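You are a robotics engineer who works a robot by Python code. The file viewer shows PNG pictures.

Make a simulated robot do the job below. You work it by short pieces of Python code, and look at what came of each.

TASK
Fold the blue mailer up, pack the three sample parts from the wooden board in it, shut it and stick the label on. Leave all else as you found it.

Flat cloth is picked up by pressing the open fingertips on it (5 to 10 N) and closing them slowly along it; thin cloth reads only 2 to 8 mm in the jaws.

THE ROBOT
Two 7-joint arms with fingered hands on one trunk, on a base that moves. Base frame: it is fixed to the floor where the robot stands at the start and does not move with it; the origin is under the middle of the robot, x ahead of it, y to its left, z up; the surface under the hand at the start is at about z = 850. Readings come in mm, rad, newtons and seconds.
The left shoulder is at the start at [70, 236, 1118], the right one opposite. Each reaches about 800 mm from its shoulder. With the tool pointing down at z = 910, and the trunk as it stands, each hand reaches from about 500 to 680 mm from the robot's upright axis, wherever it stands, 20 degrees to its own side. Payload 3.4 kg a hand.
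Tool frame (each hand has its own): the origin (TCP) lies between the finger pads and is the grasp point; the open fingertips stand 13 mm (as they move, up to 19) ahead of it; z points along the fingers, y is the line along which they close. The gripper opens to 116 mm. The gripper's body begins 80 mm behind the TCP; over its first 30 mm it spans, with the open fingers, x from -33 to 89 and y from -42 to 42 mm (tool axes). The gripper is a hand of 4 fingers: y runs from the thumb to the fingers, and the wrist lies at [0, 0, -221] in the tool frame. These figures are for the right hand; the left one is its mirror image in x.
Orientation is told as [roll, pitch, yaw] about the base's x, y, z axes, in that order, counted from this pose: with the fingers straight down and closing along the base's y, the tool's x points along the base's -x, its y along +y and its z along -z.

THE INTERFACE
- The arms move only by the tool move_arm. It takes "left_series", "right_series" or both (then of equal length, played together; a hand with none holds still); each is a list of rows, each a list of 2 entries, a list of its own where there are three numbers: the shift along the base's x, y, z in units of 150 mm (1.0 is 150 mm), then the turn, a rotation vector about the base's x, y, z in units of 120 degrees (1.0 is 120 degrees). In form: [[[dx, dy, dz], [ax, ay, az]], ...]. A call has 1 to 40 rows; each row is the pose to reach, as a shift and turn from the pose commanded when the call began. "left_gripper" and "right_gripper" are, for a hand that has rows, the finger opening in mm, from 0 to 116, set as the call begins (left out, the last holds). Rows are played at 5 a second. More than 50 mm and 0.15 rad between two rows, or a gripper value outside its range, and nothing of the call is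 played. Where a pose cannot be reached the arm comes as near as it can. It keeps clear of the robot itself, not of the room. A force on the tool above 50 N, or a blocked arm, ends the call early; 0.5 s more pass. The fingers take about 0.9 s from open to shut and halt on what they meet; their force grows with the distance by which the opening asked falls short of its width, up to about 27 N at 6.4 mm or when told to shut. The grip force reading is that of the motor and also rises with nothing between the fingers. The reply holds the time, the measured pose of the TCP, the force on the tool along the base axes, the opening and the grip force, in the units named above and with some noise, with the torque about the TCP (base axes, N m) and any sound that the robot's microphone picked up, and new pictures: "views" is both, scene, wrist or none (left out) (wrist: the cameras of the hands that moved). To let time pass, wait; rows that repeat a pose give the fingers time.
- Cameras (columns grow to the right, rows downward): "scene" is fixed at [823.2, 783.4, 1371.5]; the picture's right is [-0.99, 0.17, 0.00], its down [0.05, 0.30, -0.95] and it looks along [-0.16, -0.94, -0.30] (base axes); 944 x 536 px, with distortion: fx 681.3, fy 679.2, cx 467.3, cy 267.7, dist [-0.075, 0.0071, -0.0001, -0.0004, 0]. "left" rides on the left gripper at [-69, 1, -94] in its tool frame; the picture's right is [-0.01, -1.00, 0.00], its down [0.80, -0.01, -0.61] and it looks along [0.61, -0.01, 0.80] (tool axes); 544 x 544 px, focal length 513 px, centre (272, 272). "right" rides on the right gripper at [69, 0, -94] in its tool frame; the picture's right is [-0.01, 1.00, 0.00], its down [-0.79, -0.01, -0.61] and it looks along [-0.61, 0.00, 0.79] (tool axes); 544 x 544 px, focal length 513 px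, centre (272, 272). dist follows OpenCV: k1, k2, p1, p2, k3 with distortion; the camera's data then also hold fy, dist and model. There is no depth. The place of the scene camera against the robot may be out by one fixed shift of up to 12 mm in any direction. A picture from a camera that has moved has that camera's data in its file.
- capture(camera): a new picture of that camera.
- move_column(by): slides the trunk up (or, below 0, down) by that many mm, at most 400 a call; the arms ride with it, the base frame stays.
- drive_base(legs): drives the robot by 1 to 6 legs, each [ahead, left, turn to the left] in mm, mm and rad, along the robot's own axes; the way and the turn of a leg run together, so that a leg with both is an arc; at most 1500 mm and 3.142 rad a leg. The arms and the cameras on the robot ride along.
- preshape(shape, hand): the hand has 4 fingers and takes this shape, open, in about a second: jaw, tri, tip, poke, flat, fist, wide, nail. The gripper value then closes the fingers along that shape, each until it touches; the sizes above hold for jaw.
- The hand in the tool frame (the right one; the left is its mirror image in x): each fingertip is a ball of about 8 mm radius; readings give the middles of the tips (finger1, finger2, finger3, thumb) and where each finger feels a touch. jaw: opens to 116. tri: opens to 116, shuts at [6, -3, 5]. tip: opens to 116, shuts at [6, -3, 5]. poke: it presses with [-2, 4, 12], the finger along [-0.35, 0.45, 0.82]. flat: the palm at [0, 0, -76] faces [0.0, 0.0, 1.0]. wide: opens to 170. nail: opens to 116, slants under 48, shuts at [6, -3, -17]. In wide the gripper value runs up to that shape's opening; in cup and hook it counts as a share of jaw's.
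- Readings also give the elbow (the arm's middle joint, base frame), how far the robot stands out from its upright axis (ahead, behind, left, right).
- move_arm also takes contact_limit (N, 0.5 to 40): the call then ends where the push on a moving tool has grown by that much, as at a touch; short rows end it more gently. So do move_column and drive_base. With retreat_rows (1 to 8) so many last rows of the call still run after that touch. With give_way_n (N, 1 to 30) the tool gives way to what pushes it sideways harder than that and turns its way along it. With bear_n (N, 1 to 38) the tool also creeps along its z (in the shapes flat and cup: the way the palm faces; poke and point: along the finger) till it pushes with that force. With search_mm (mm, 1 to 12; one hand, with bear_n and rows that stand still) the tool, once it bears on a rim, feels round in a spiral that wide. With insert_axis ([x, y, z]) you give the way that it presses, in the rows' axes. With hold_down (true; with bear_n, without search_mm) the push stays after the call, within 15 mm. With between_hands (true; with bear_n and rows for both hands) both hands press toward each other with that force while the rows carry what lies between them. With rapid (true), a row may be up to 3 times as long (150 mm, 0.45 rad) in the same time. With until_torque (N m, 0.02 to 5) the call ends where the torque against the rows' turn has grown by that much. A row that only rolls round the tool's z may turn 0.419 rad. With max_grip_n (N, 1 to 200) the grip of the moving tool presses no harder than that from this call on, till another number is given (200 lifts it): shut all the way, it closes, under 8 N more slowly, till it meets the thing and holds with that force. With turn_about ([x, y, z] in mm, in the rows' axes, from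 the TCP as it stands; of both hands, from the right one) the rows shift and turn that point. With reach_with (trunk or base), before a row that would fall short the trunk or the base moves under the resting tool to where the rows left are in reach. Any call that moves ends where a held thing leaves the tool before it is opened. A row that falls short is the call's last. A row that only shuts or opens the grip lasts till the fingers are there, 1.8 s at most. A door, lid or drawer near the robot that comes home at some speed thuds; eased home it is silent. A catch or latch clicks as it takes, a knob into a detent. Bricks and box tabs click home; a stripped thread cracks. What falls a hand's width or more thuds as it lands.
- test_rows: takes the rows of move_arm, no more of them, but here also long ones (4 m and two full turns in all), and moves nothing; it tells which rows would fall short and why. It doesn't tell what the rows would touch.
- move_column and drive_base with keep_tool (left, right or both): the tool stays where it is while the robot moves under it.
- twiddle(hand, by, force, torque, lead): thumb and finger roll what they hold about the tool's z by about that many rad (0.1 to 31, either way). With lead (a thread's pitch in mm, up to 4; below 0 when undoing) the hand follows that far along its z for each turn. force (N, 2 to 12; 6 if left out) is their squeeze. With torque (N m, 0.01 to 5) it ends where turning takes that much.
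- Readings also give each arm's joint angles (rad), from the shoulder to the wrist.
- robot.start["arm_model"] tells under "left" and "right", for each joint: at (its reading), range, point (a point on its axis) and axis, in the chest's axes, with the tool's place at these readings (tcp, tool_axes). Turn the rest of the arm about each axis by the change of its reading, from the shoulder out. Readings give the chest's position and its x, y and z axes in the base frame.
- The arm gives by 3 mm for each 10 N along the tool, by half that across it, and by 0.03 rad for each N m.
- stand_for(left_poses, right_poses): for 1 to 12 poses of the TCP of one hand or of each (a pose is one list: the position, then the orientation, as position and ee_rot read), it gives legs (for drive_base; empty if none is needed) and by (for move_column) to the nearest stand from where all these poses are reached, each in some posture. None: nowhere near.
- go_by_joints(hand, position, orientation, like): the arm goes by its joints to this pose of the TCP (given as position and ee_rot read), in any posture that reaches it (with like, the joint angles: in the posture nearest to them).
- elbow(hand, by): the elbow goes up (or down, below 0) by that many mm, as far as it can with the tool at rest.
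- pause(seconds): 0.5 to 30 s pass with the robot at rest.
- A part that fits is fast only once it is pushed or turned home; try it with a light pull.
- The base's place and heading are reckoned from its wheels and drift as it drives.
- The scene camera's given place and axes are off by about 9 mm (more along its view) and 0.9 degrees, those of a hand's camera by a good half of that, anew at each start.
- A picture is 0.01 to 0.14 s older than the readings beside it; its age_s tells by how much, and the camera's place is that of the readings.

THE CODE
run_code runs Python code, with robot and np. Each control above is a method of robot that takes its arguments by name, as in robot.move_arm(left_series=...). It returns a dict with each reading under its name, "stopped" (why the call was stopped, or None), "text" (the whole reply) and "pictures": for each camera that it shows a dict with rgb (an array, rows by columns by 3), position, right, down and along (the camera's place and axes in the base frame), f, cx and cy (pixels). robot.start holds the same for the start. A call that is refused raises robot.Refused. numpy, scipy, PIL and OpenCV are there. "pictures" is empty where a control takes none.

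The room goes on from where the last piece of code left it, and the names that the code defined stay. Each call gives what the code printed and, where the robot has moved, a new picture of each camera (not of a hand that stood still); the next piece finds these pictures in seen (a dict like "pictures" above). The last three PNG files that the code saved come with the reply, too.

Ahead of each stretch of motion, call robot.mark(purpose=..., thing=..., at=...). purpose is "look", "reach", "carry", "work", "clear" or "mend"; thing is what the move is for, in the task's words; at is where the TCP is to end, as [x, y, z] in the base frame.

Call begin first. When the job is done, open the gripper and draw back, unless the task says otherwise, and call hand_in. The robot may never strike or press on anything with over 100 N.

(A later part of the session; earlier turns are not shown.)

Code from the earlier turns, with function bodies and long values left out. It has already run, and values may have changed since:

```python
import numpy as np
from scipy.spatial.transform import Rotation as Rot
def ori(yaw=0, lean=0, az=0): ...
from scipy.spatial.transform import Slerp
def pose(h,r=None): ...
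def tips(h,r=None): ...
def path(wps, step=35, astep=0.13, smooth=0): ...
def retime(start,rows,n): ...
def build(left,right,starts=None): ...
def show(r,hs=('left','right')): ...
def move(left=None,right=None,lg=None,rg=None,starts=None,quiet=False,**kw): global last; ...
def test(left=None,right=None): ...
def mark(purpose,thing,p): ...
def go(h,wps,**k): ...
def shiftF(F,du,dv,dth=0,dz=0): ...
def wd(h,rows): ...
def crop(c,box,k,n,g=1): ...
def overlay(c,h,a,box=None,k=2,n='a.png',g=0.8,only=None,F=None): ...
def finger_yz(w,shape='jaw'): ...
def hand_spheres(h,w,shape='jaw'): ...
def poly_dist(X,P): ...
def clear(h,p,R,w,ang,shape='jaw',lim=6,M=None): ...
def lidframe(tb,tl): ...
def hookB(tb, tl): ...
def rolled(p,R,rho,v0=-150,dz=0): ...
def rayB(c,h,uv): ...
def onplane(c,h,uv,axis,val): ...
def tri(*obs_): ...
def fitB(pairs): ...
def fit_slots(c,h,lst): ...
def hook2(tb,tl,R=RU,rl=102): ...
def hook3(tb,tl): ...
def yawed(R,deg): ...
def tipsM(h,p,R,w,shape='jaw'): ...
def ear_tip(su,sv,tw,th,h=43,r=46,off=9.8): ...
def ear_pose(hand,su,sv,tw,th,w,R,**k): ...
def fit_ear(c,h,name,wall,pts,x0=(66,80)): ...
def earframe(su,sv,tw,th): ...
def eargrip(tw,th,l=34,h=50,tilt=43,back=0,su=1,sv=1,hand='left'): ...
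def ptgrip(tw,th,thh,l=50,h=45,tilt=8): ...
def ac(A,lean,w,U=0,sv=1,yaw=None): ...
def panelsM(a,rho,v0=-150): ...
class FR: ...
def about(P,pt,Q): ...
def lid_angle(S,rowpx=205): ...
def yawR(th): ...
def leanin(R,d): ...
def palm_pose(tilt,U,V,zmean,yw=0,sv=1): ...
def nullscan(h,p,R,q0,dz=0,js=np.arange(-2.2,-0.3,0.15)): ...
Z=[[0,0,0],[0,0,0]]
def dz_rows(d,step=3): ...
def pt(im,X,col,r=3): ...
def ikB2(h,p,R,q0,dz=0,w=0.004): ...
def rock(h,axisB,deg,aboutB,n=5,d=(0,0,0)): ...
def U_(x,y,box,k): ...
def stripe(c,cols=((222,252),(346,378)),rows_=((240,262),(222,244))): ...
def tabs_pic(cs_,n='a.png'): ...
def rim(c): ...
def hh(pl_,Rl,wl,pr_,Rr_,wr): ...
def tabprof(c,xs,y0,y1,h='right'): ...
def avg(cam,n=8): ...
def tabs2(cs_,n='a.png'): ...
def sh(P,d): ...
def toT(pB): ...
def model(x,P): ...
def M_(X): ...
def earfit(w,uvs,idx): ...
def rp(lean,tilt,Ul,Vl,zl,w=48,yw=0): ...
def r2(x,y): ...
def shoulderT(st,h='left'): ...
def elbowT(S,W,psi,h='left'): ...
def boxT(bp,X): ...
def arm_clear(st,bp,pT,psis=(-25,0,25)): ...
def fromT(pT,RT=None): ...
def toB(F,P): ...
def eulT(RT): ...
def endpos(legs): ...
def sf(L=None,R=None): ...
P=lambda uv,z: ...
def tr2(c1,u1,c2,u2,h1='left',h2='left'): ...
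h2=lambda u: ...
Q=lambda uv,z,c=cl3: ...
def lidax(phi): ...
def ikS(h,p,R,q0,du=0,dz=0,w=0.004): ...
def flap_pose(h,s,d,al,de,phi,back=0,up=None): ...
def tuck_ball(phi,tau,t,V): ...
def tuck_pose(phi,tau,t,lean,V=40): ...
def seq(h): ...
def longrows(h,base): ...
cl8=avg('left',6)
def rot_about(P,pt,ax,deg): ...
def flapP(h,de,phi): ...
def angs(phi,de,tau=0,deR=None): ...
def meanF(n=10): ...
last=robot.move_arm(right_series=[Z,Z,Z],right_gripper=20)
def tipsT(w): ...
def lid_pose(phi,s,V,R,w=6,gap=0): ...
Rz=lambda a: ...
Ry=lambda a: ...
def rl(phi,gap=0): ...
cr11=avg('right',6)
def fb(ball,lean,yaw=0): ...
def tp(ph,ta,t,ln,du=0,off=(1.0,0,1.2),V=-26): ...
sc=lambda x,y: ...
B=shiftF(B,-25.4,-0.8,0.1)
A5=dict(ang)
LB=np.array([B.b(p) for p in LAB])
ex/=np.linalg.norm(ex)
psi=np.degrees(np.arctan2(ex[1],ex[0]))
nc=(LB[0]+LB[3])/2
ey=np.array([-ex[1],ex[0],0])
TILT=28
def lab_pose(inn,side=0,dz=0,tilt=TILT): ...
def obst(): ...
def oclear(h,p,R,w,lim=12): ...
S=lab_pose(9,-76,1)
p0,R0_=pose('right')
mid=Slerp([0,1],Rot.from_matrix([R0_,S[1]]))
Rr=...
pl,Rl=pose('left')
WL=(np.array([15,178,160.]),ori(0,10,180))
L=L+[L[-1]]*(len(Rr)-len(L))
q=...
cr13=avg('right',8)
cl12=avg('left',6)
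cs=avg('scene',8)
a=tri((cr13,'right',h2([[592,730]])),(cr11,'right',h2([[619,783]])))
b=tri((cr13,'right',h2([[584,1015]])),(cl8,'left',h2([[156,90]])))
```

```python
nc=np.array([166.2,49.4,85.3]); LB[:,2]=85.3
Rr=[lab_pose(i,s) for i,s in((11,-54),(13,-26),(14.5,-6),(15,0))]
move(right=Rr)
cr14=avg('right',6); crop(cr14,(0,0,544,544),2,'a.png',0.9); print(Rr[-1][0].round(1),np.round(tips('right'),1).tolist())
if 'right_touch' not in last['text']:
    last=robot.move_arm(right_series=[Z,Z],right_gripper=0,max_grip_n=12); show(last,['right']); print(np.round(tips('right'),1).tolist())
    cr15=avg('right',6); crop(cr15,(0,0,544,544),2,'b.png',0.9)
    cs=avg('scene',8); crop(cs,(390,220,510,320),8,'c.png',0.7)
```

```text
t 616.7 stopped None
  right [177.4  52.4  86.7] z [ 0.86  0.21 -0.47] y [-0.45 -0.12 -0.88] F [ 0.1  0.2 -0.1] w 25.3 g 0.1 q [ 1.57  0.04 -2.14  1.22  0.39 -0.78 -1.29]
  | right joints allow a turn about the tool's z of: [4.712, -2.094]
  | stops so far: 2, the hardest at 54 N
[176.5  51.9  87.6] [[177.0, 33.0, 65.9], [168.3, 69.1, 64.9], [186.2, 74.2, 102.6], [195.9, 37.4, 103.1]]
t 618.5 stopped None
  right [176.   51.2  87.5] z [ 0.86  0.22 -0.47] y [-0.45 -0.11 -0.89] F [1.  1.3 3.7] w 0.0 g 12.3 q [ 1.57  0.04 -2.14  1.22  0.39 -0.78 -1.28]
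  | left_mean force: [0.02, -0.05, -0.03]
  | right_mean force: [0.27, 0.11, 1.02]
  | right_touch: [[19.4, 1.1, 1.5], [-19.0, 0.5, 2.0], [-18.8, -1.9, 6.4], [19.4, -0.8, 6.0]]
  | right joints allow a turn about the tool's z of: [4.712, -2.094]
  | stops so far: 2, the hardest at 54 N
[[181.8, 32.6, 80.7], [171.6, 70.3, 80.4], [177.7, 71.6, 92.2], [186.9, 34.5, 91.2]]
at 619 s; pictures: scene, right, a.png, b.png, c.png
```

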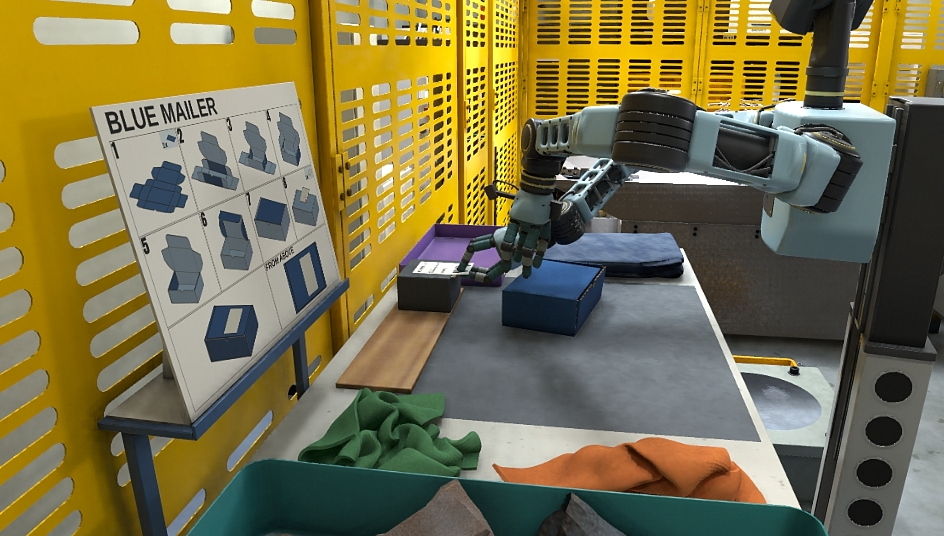

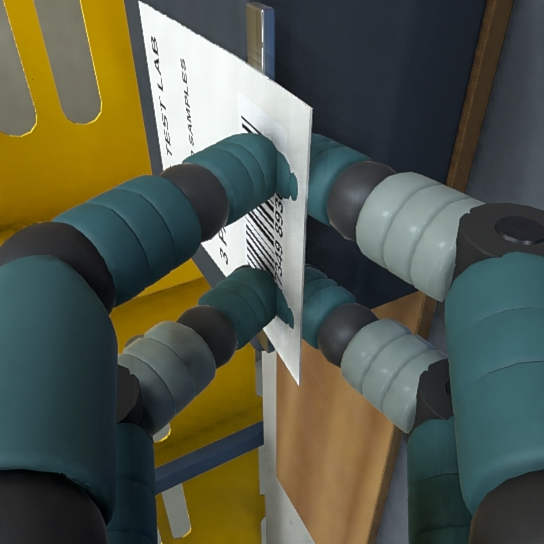

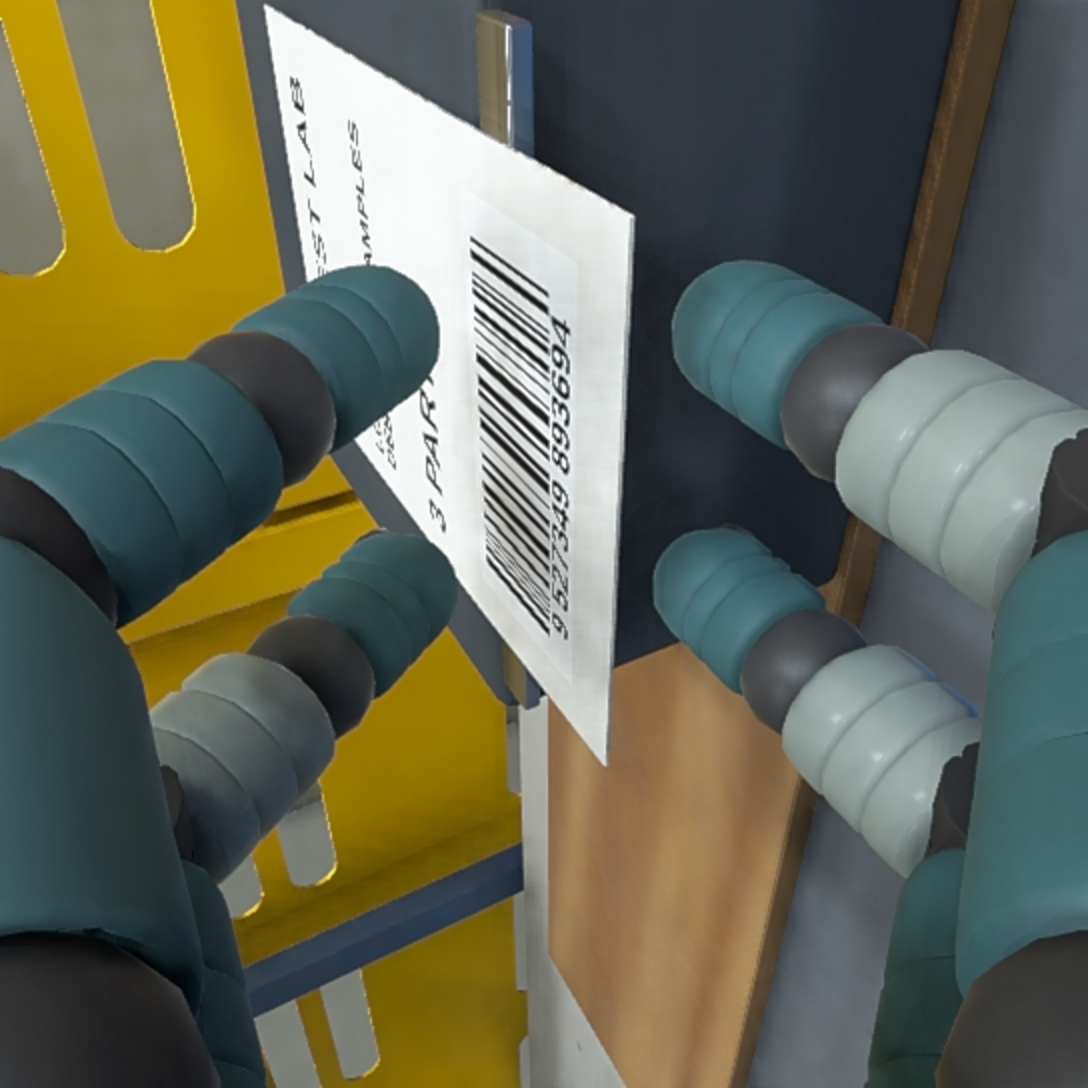

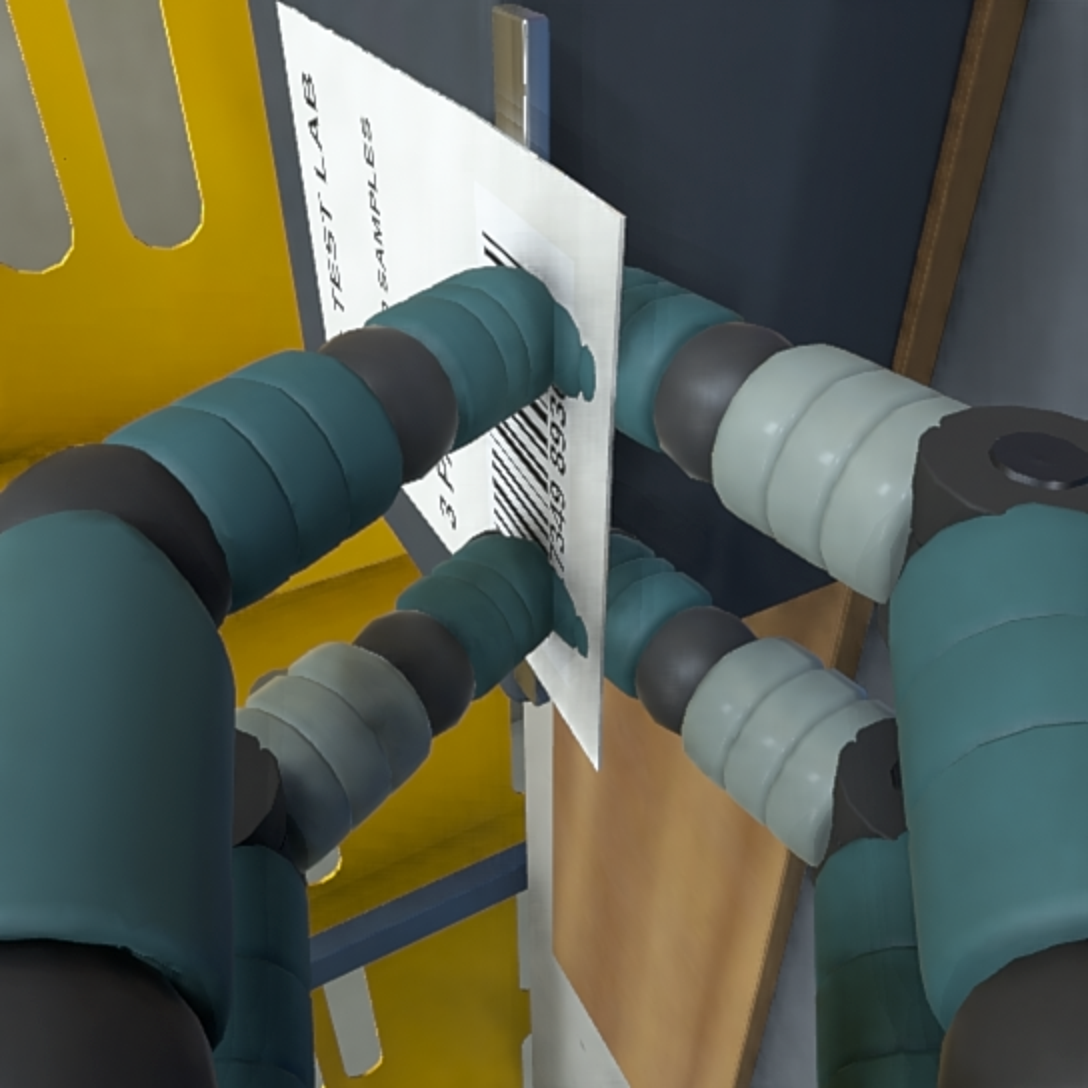

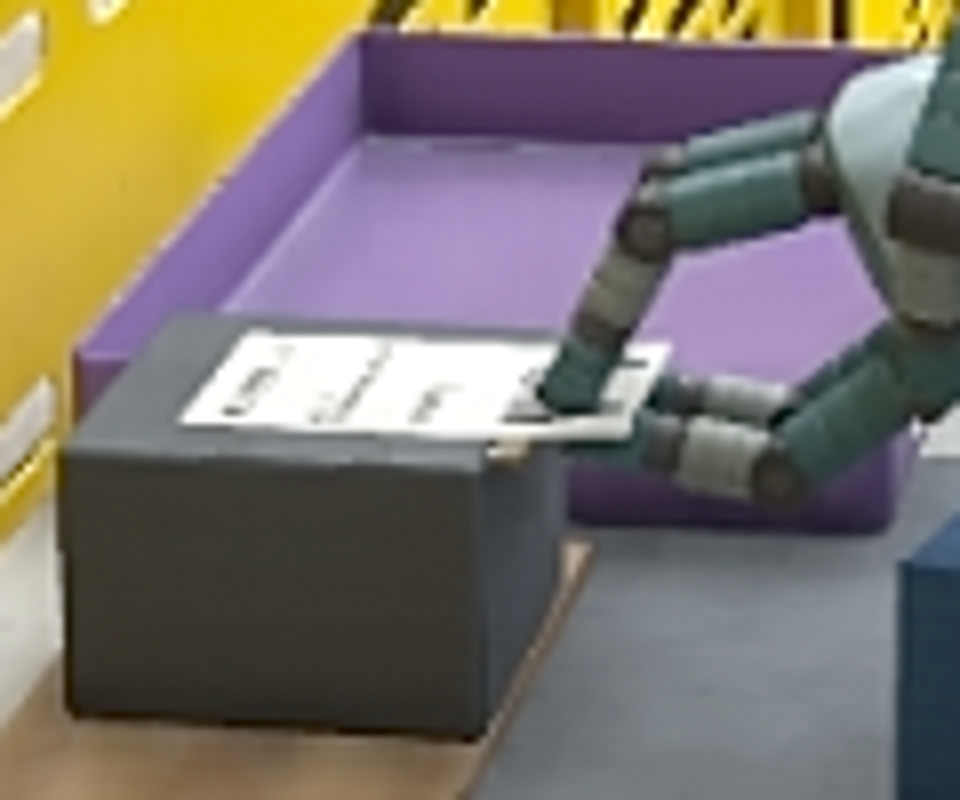

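```python
p0,R0_=pose('right')
Rr=[(p0-4*ex+[0,0,8],R0_),(p0-10*ex+[0,0,22],R0_)]
mark('carry','label',(-35,-19,126))
move(right=Rr,contact_limit=7)
cr15=avg('right',6); crop(cr15,(0,0,544,544),2,'b.png',0.9)
cs=avg('scene',8); crop(cs,(390,220,510,320),8,'c.png',0.7)
```

```text
t 619.7 stopped stopped in row 2 (right hand): the force on the tool changed by as much as was asked; the commanded pose now lies on the row's line, as far along as the tool got
  right [173.9  50.8  92.3] z [ 0.86  0.21 -0.47] y [-0.45 -0.12 -0.88] F [-1.1  0.4  2.6] w 0.0 g 12.0 q [ 1.59  0.05 -2.14  1.25  0.4  -0.79 -1.29]
  | right_touch: [[18.9, 1.1, 3.7], [-19.2, -0.6, 1.8], [-18.8, -1.3, 4.7], [19.3, -0.7, 5.5]]
  | right joints allow a turn about the tool's z of: [4.712, -2.094]
  | stops so far: 2, the hardest at 54 N
  | stopped in row 2 (right hand): the force on the tool changed by as much as was asked; the commanded pose now lies on the row's line, as far along as the tool got
at 620 s; pictures: scene, right, b.png, c.png
```

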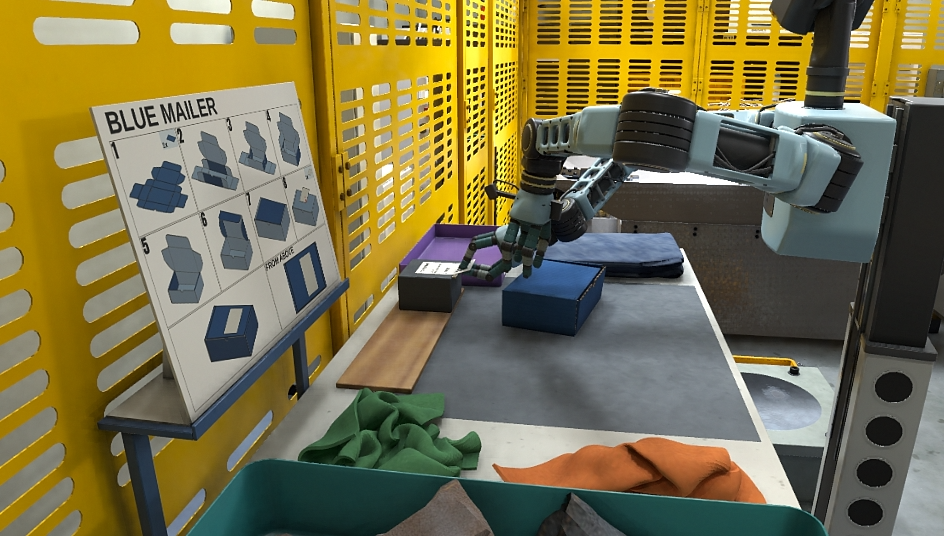

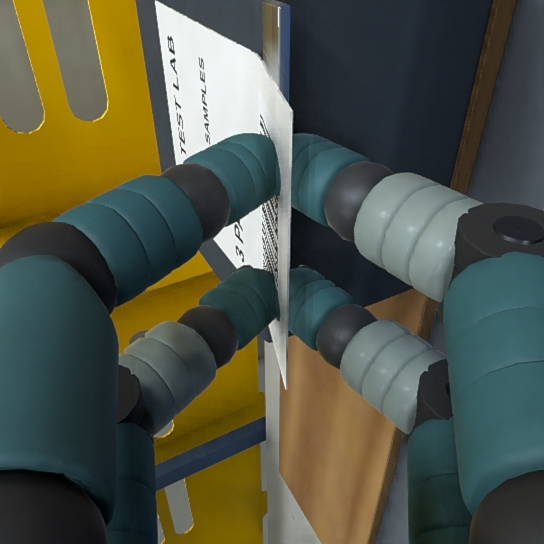

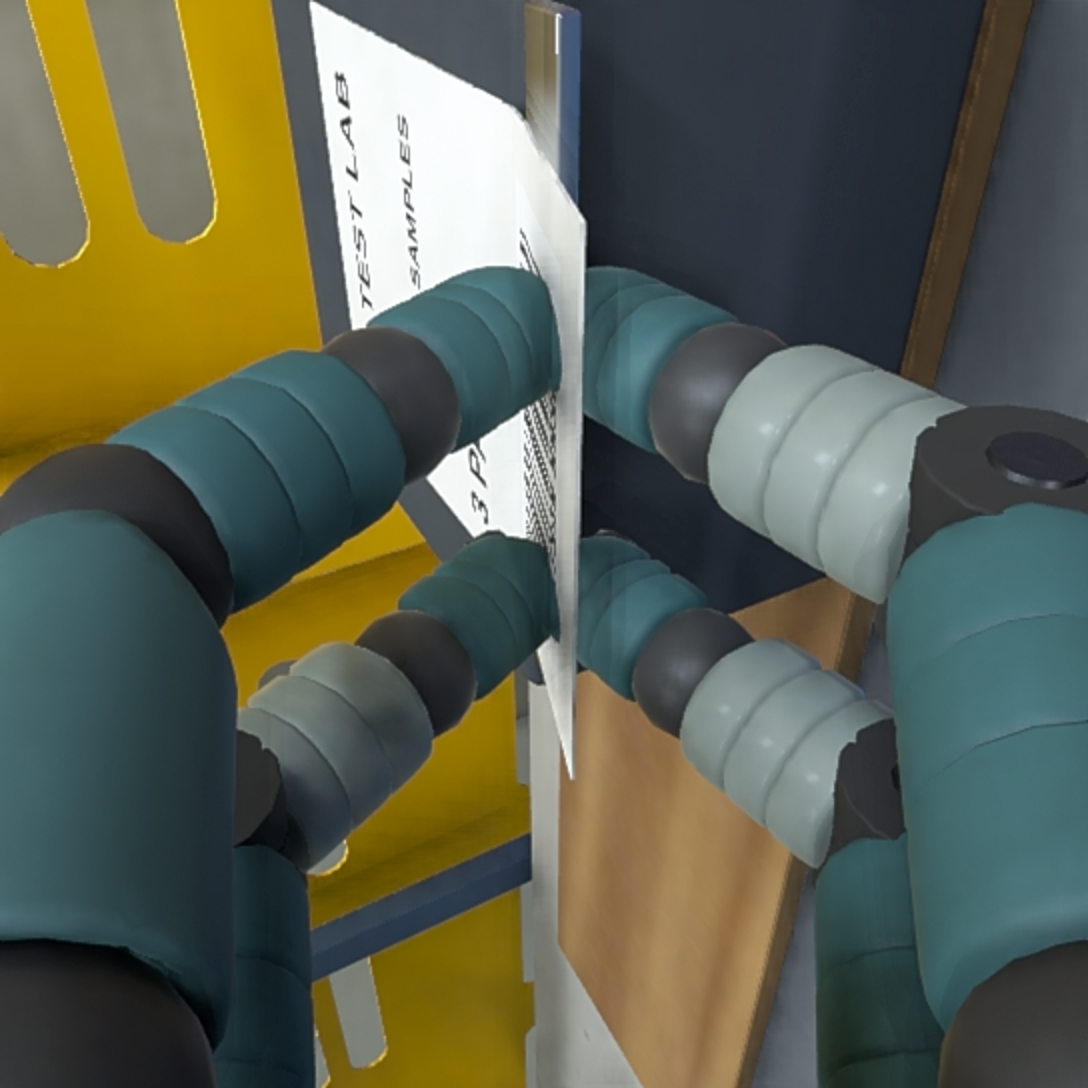

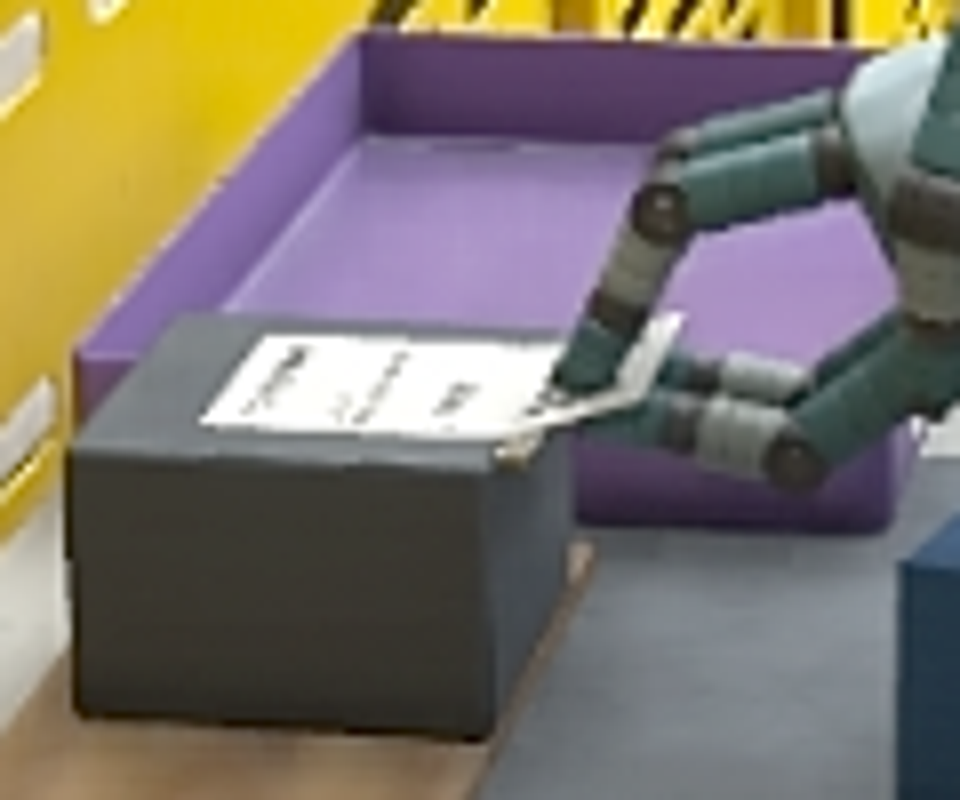

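```python
p0,R0_=pose('right')
Rr=[(p0+2*ex+[0,0,10],R0_),(p0+4*ex+[0,0,26],R0_)]
move(right=Rr,contact_limit=7)
cr15=avg('right',6); crop(cr15,(0,0,544,544),2,'b.png',0.9)
cs=avg('scene',8); crop(cs,(390,220,510,320),8,'c.png',0.7)
```

```text
t 621.2 stopped None
  right [177.8  50.2 118.2] z [ 0.86  0.21 -0.47] y [-0.45 -0.12 -0.88] F [0.5 0.2 0.2] w 0.0 g 12.2 q [ 1.64  0.07 -2.12  1.28  0.46 -0.8  -1.34]
  | right_touch: [[19.2, 0.1, 3.5], [-18.2, -0.5, 2.7], [-18.8, -0.8, 5.0], [19.1, 0.0, 4.3]]
  | right joints allow a turn about the tool's z of: [4.712, -2.094]
  | stops so far: 2, the hardest at 54 N
at 621 s; pictures: scene, right, b.png, c.png
```

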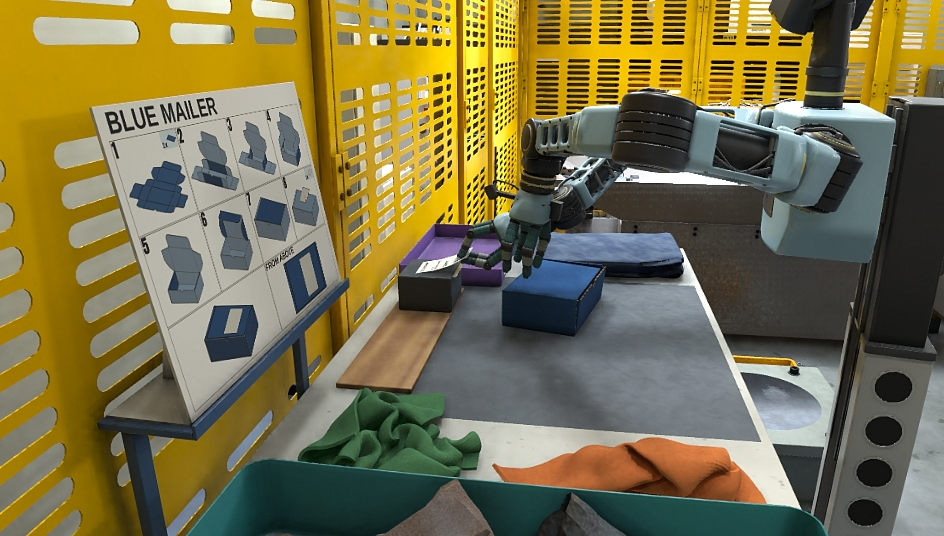

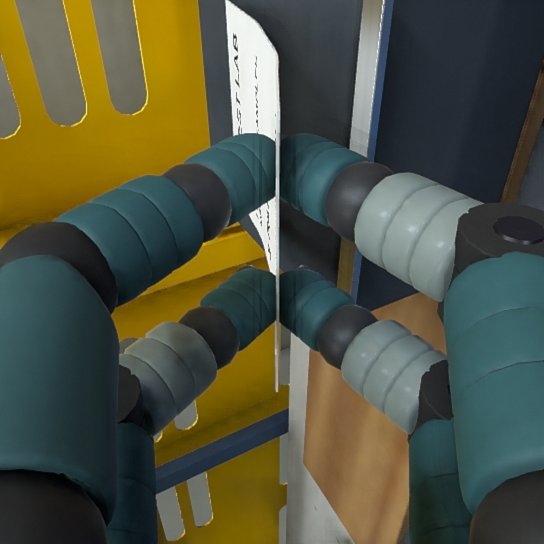

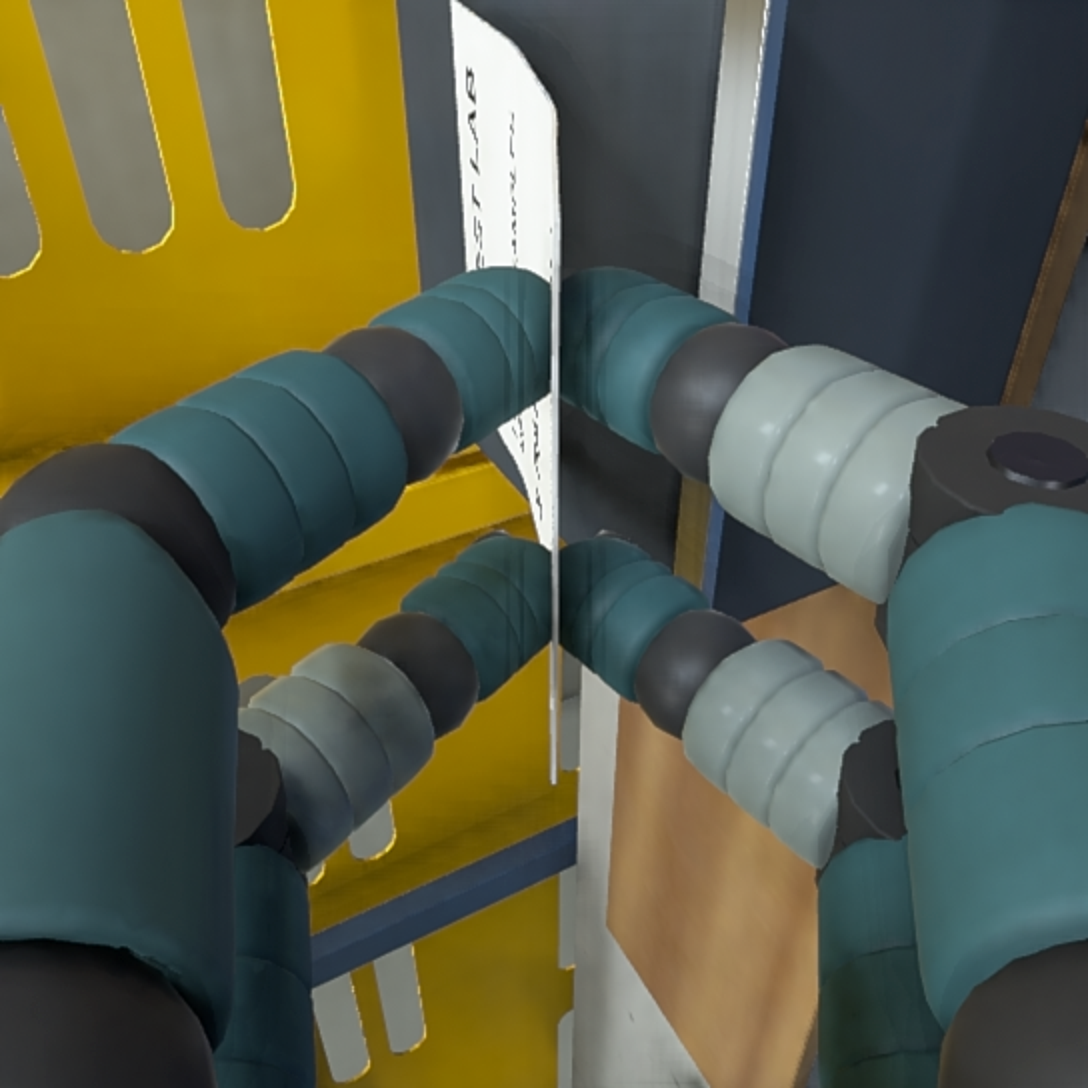

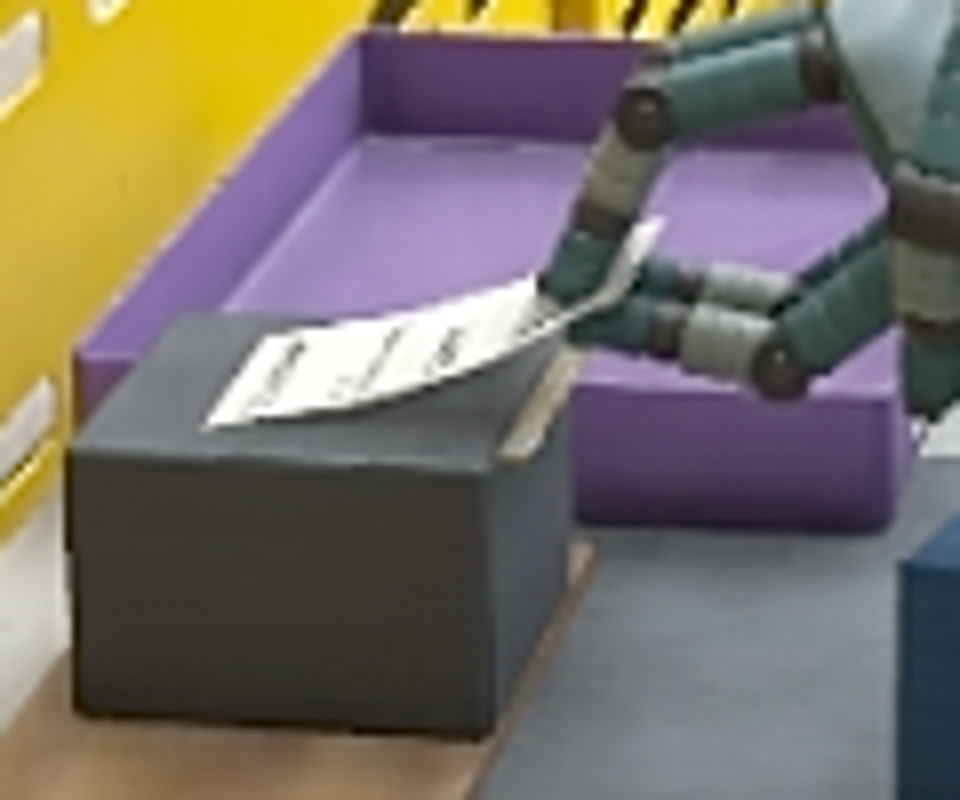

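```python
p0,R0_=pose('right'); RP=ori(90,90-TILT,180)
Rr=path([(p0,R0_),(p0+[-8,-2,38],R0_),(np.array([120,35,186.]),ori(100,62,190)),(np.array([-32,-19,178.]),RP)],step=32,smooth=1)
print([hh(*pose('left'),40,p,R,0)[0] for p,R in Rr],wd('right',Rr))
t=robot.test_rows(**build(None,Rr)); print(t['text'].split('\n')[0])
if t['text'].startswith('every row'):
    move(right=Rr)
    cr16=avg('right',8); crop(cr16,(0,0,544,544),2,'a.png',0.8)
    cs=avg('scene',10); crop(cs,(480,200,640,350),6,'b.png',0.7)
    cl13=avg('left',6); crop(cl13,(0,0,544,544),1.5,'c.png',0.8)
```

```text
[52.0, 47.4, 48.9, 57.7, 64.4, 75.2, 87.6, 98.0, 108.2] [484. 465. 443. 419. 395. 372. 350. 328. 308.]
every row is in reach
t 623.6 stopped None
  right [-31.2 -17.9 178.5] z [ 0.88 -0.   -0.47] y [-0.47 -0.   -0.88] F [-0.1  0.   0.9] w 0.0 g 12.1 q [ 1.88  0.24 -2.04  2.22  0.6  -1.63 -0.97]
  | right_touch: [[19.3, 0.2, 4.2], [-19.7, 0.0, 2.8], [-19.6, -0.2, 3.0], [18.8, 0.1, 3.3]]
  | right joints allow a turn about the tool's z of: [5.585, -2.443]
  | stops so far: 2, the hardest at 54 N
at 624 s; pictures: scene, right, a.png, b.png, c.png
```

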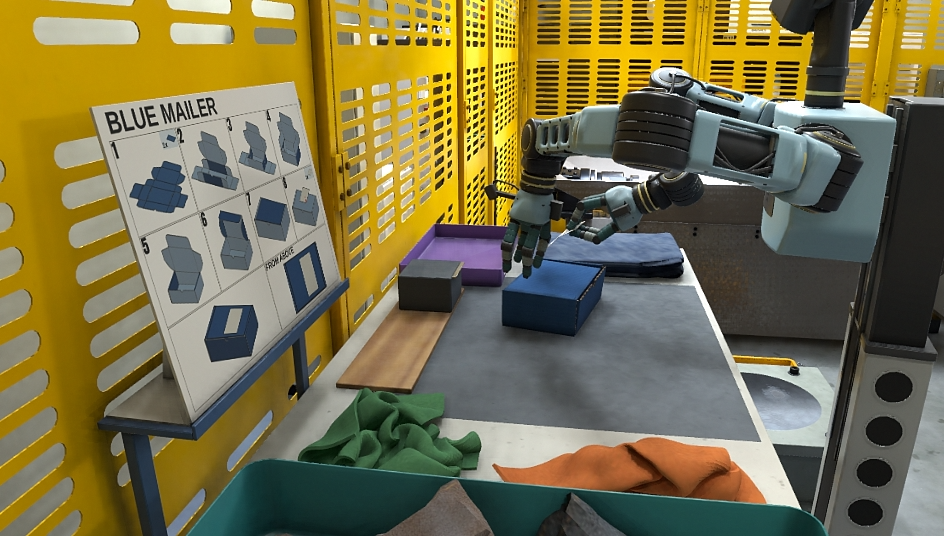

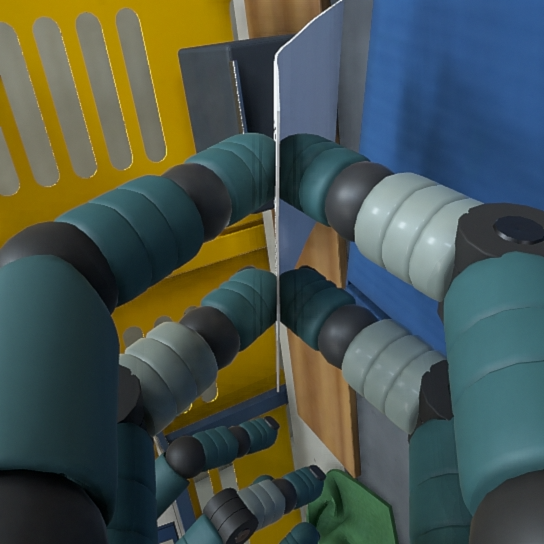

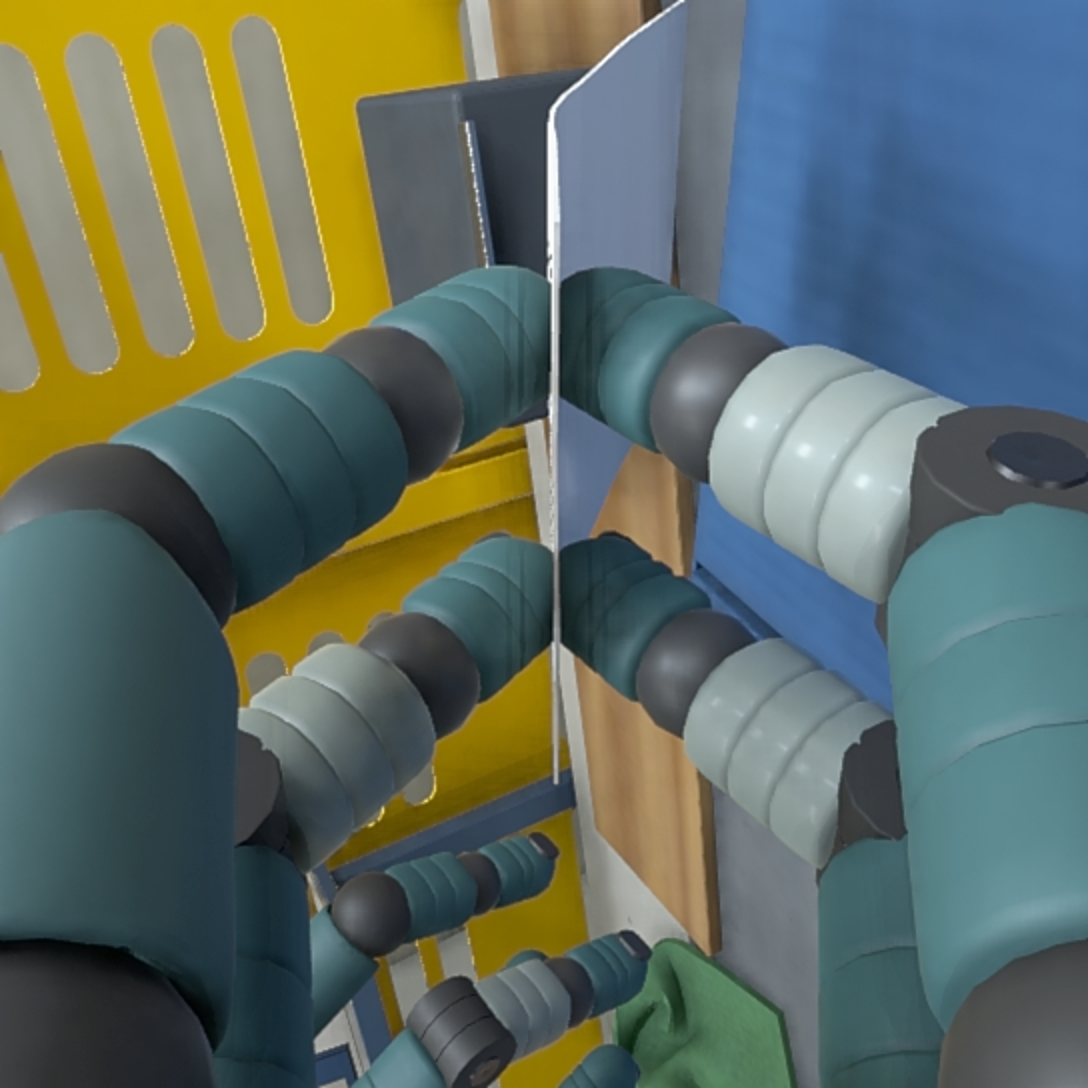

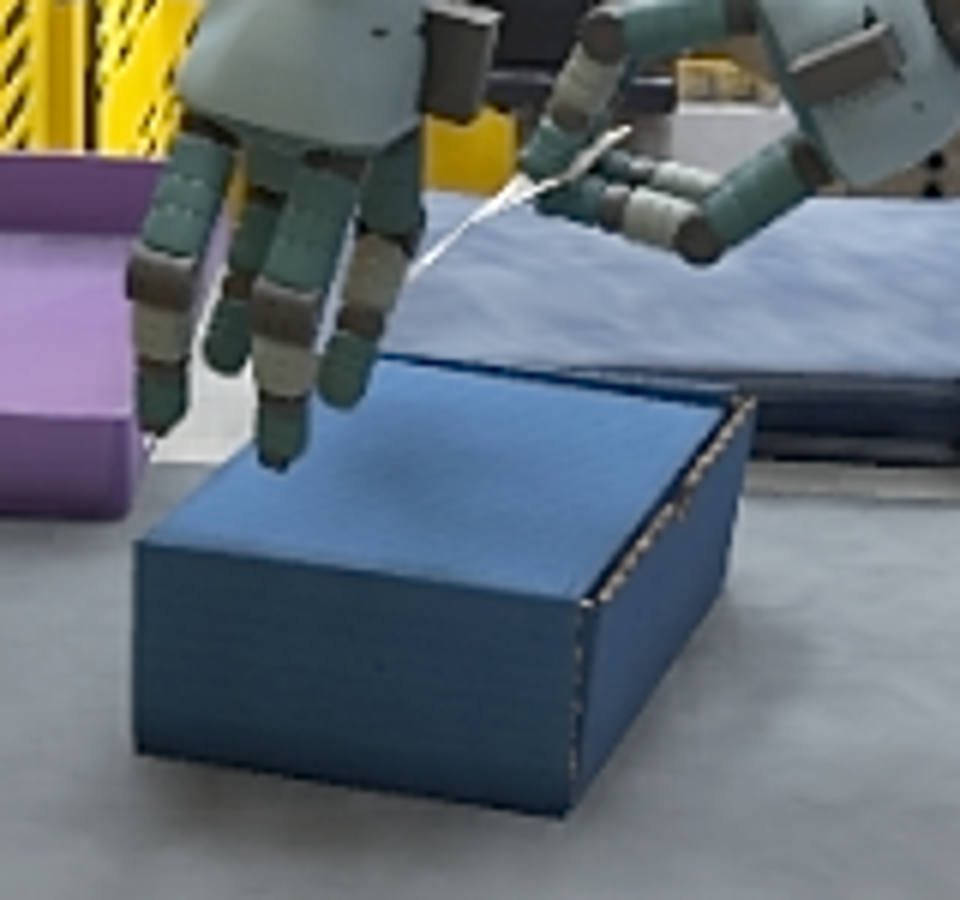

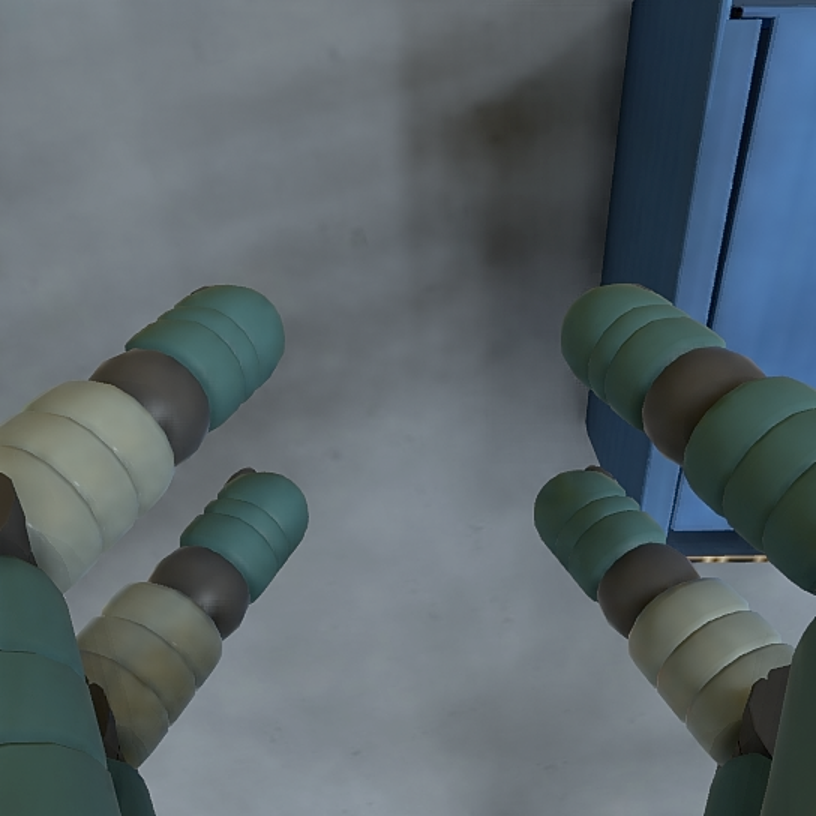

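```python
pr_,Rr_=pose('right')
X=onplane(cr16,'right',h2([[685,0],[620,45],[556,105],[556,222]]),1,pr_[1]-38.3); print(X.round(1))
print('near-left',onplane(cr16,'right',h2([[556,783]]),1,pr_[1]+38.3).round(1))
print('box rear edge',onplane(cr16,'right',h2([[745,10],[722,300],[697,560]]),2,75).round(1))
print('left cam: lid corner',onplane(cl12,'left',h2([[1034,27],[897,708]]),2,73).round(1),'outer wall',onplane(cl12,'left',h2([[967,5],[905,380]]),2,76).round(1),'rear edge',onplane(cl12,'left',h2([[995,12],[1085,14]]),2,75).round(1))
RL=ori(0,10,180)
def pin(U,z,V=-19,R=RL): return np.array([U,V,z])-R@[19,0,5],R
print((RL@[19,0,5]).round(1))
H=pin(62,150); L=go('left',[(np.array([60,70,170.]),RL),H],step=36,smooth=1)
print([hh(p,R,40,pr_,Rr_,0)[0] for p,R in L],wd('left',L+[pin(50,83)])); test(left=L+[pin(50,83)])
```

```text
[[ 39.  -56.2 115.7]
 [ 16.4 -56.2 142.2]
 [ -6.5 -56.2 165. ]
 [-40.1 -56.2 183.2]]
near-left [[-40.6  20.4 184. ]]
box rear edge [[ 75.  -45.2  75. ]
 [ 73.1  20.1  75. ]
 [ 72.6 103.3  75. ]]
left cam: lid corner [[ 70.4 100.   73. ]
 [-68.2 100.8  73. ]] outer wall [[ 73.6 112.8  76. ]
 [ 11.  112.6  76. ]] rear edge [[ 72.6 107.7  75. ]
 [ 72.2  93.   75. ]]
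[-17.8  -0.   -8.2]
[78.0, 55.0, 43.0, 45.4, 39.4, 45.4] [436. 456. 476. 497. 517. 539. 530.]
TEST every row is in reach
left fingertips at the last pose, as now bent (base frame): [[505.0, -515.0, 940.0], [474.0, -494.0, 934.0], [443.0, -541.0, 934.0], [474.0, -561.0, 941.0]]
at 624 s; pictures: scene
```

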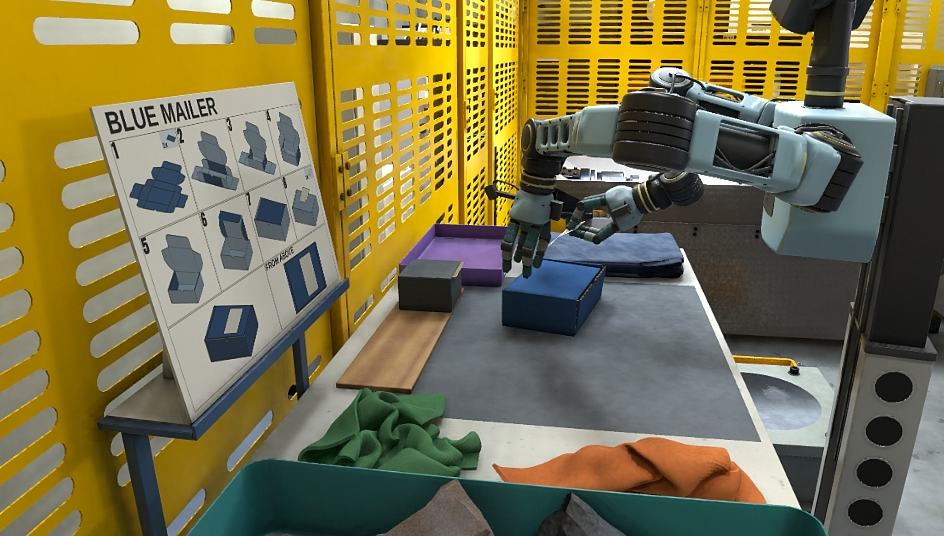

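```python
B=shiftF(B,0,-0.6,0)
RL=ori(0,4,180)
def pin(U,z,V=-19): return np.array([U,V,z])-RL@[19,0,5],RL
def rp(U,z,V=-19,R=None):
    R=RP if R is None else R; return np.array([U,V,z])-5*R[:,2],R
H=pin(66,128); Tg=rp(-14,155)
L=go('left',[(np.array([72,75,165.]),RL),H],step=36,smooth=1); Rr=retime(pose('right'),[Tg],len(L))
print([hh(p,R,40,a,b,0)[0] for (p,R),(a,b) in zip(L,Rr)],wd('left',L+[pin(50,83)]))
t=robot.test_rows(**build(L,Rr)); print(t['text'].split('\n')[0])
if t['text'].startswith('every row'):
    mark('carry','label',rp(-34,113)[0])
    move(L,Rr)
    cl13=avg('left',8); overlay(cl13,'left',A5,k=2,n='a.png',g=0.9,only=['lid'])
    cr16=avg('right',8); crop(cr16,(0,0,544,544),2,'c.png',0.8)
    cs=avg('scene',10); crop(cs,(480,200,640,350),6,'b.png',0.7)
```

```text
[83.2, 64.9, 55.0, 52.9, 52.9, 47.8, 48.7] [442. 468. 494. 518. 533. 548. 563. 551.]
every row is in reach
t 626.4 stopped None
  left [ 84.2 -18.3 134.1] z [ 0.07  0.   -1.  ] y [-0.  1.  0.] F [-0.   0.6 -0.5] w 40.3 g 0.1 q [ 1.68 -0.1  -1.83  0.74 -1.35  1.42 -0.77]
  right [-20.1 -19.5 156.9] z [ 0.88  0.   -0.47] y [-0.47  0.01 -0.88] F [-0.8 -0.1 -0.7] w 0.0 g 12.1 q [ 1.83  0.23 -2.09  2.17  0.55 -1.59 -0.96]
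  | right_touch: [[18.7, -0.3, 4.0], [-19.0, -0.3, 2.9], [-18.5, -0.3, 2.9], [19.9, -1.2, 3.9]]
  | left joints allow a turn about the tool's z of: [2.094, -3.84]
  | right joints allow a turn about the tool's z of: [5.585, -2.443]
  | stops so far: 2, the hardest at 54 N
at 626 s; pictures: scene, right, left, a.png, c.png, b.png
```

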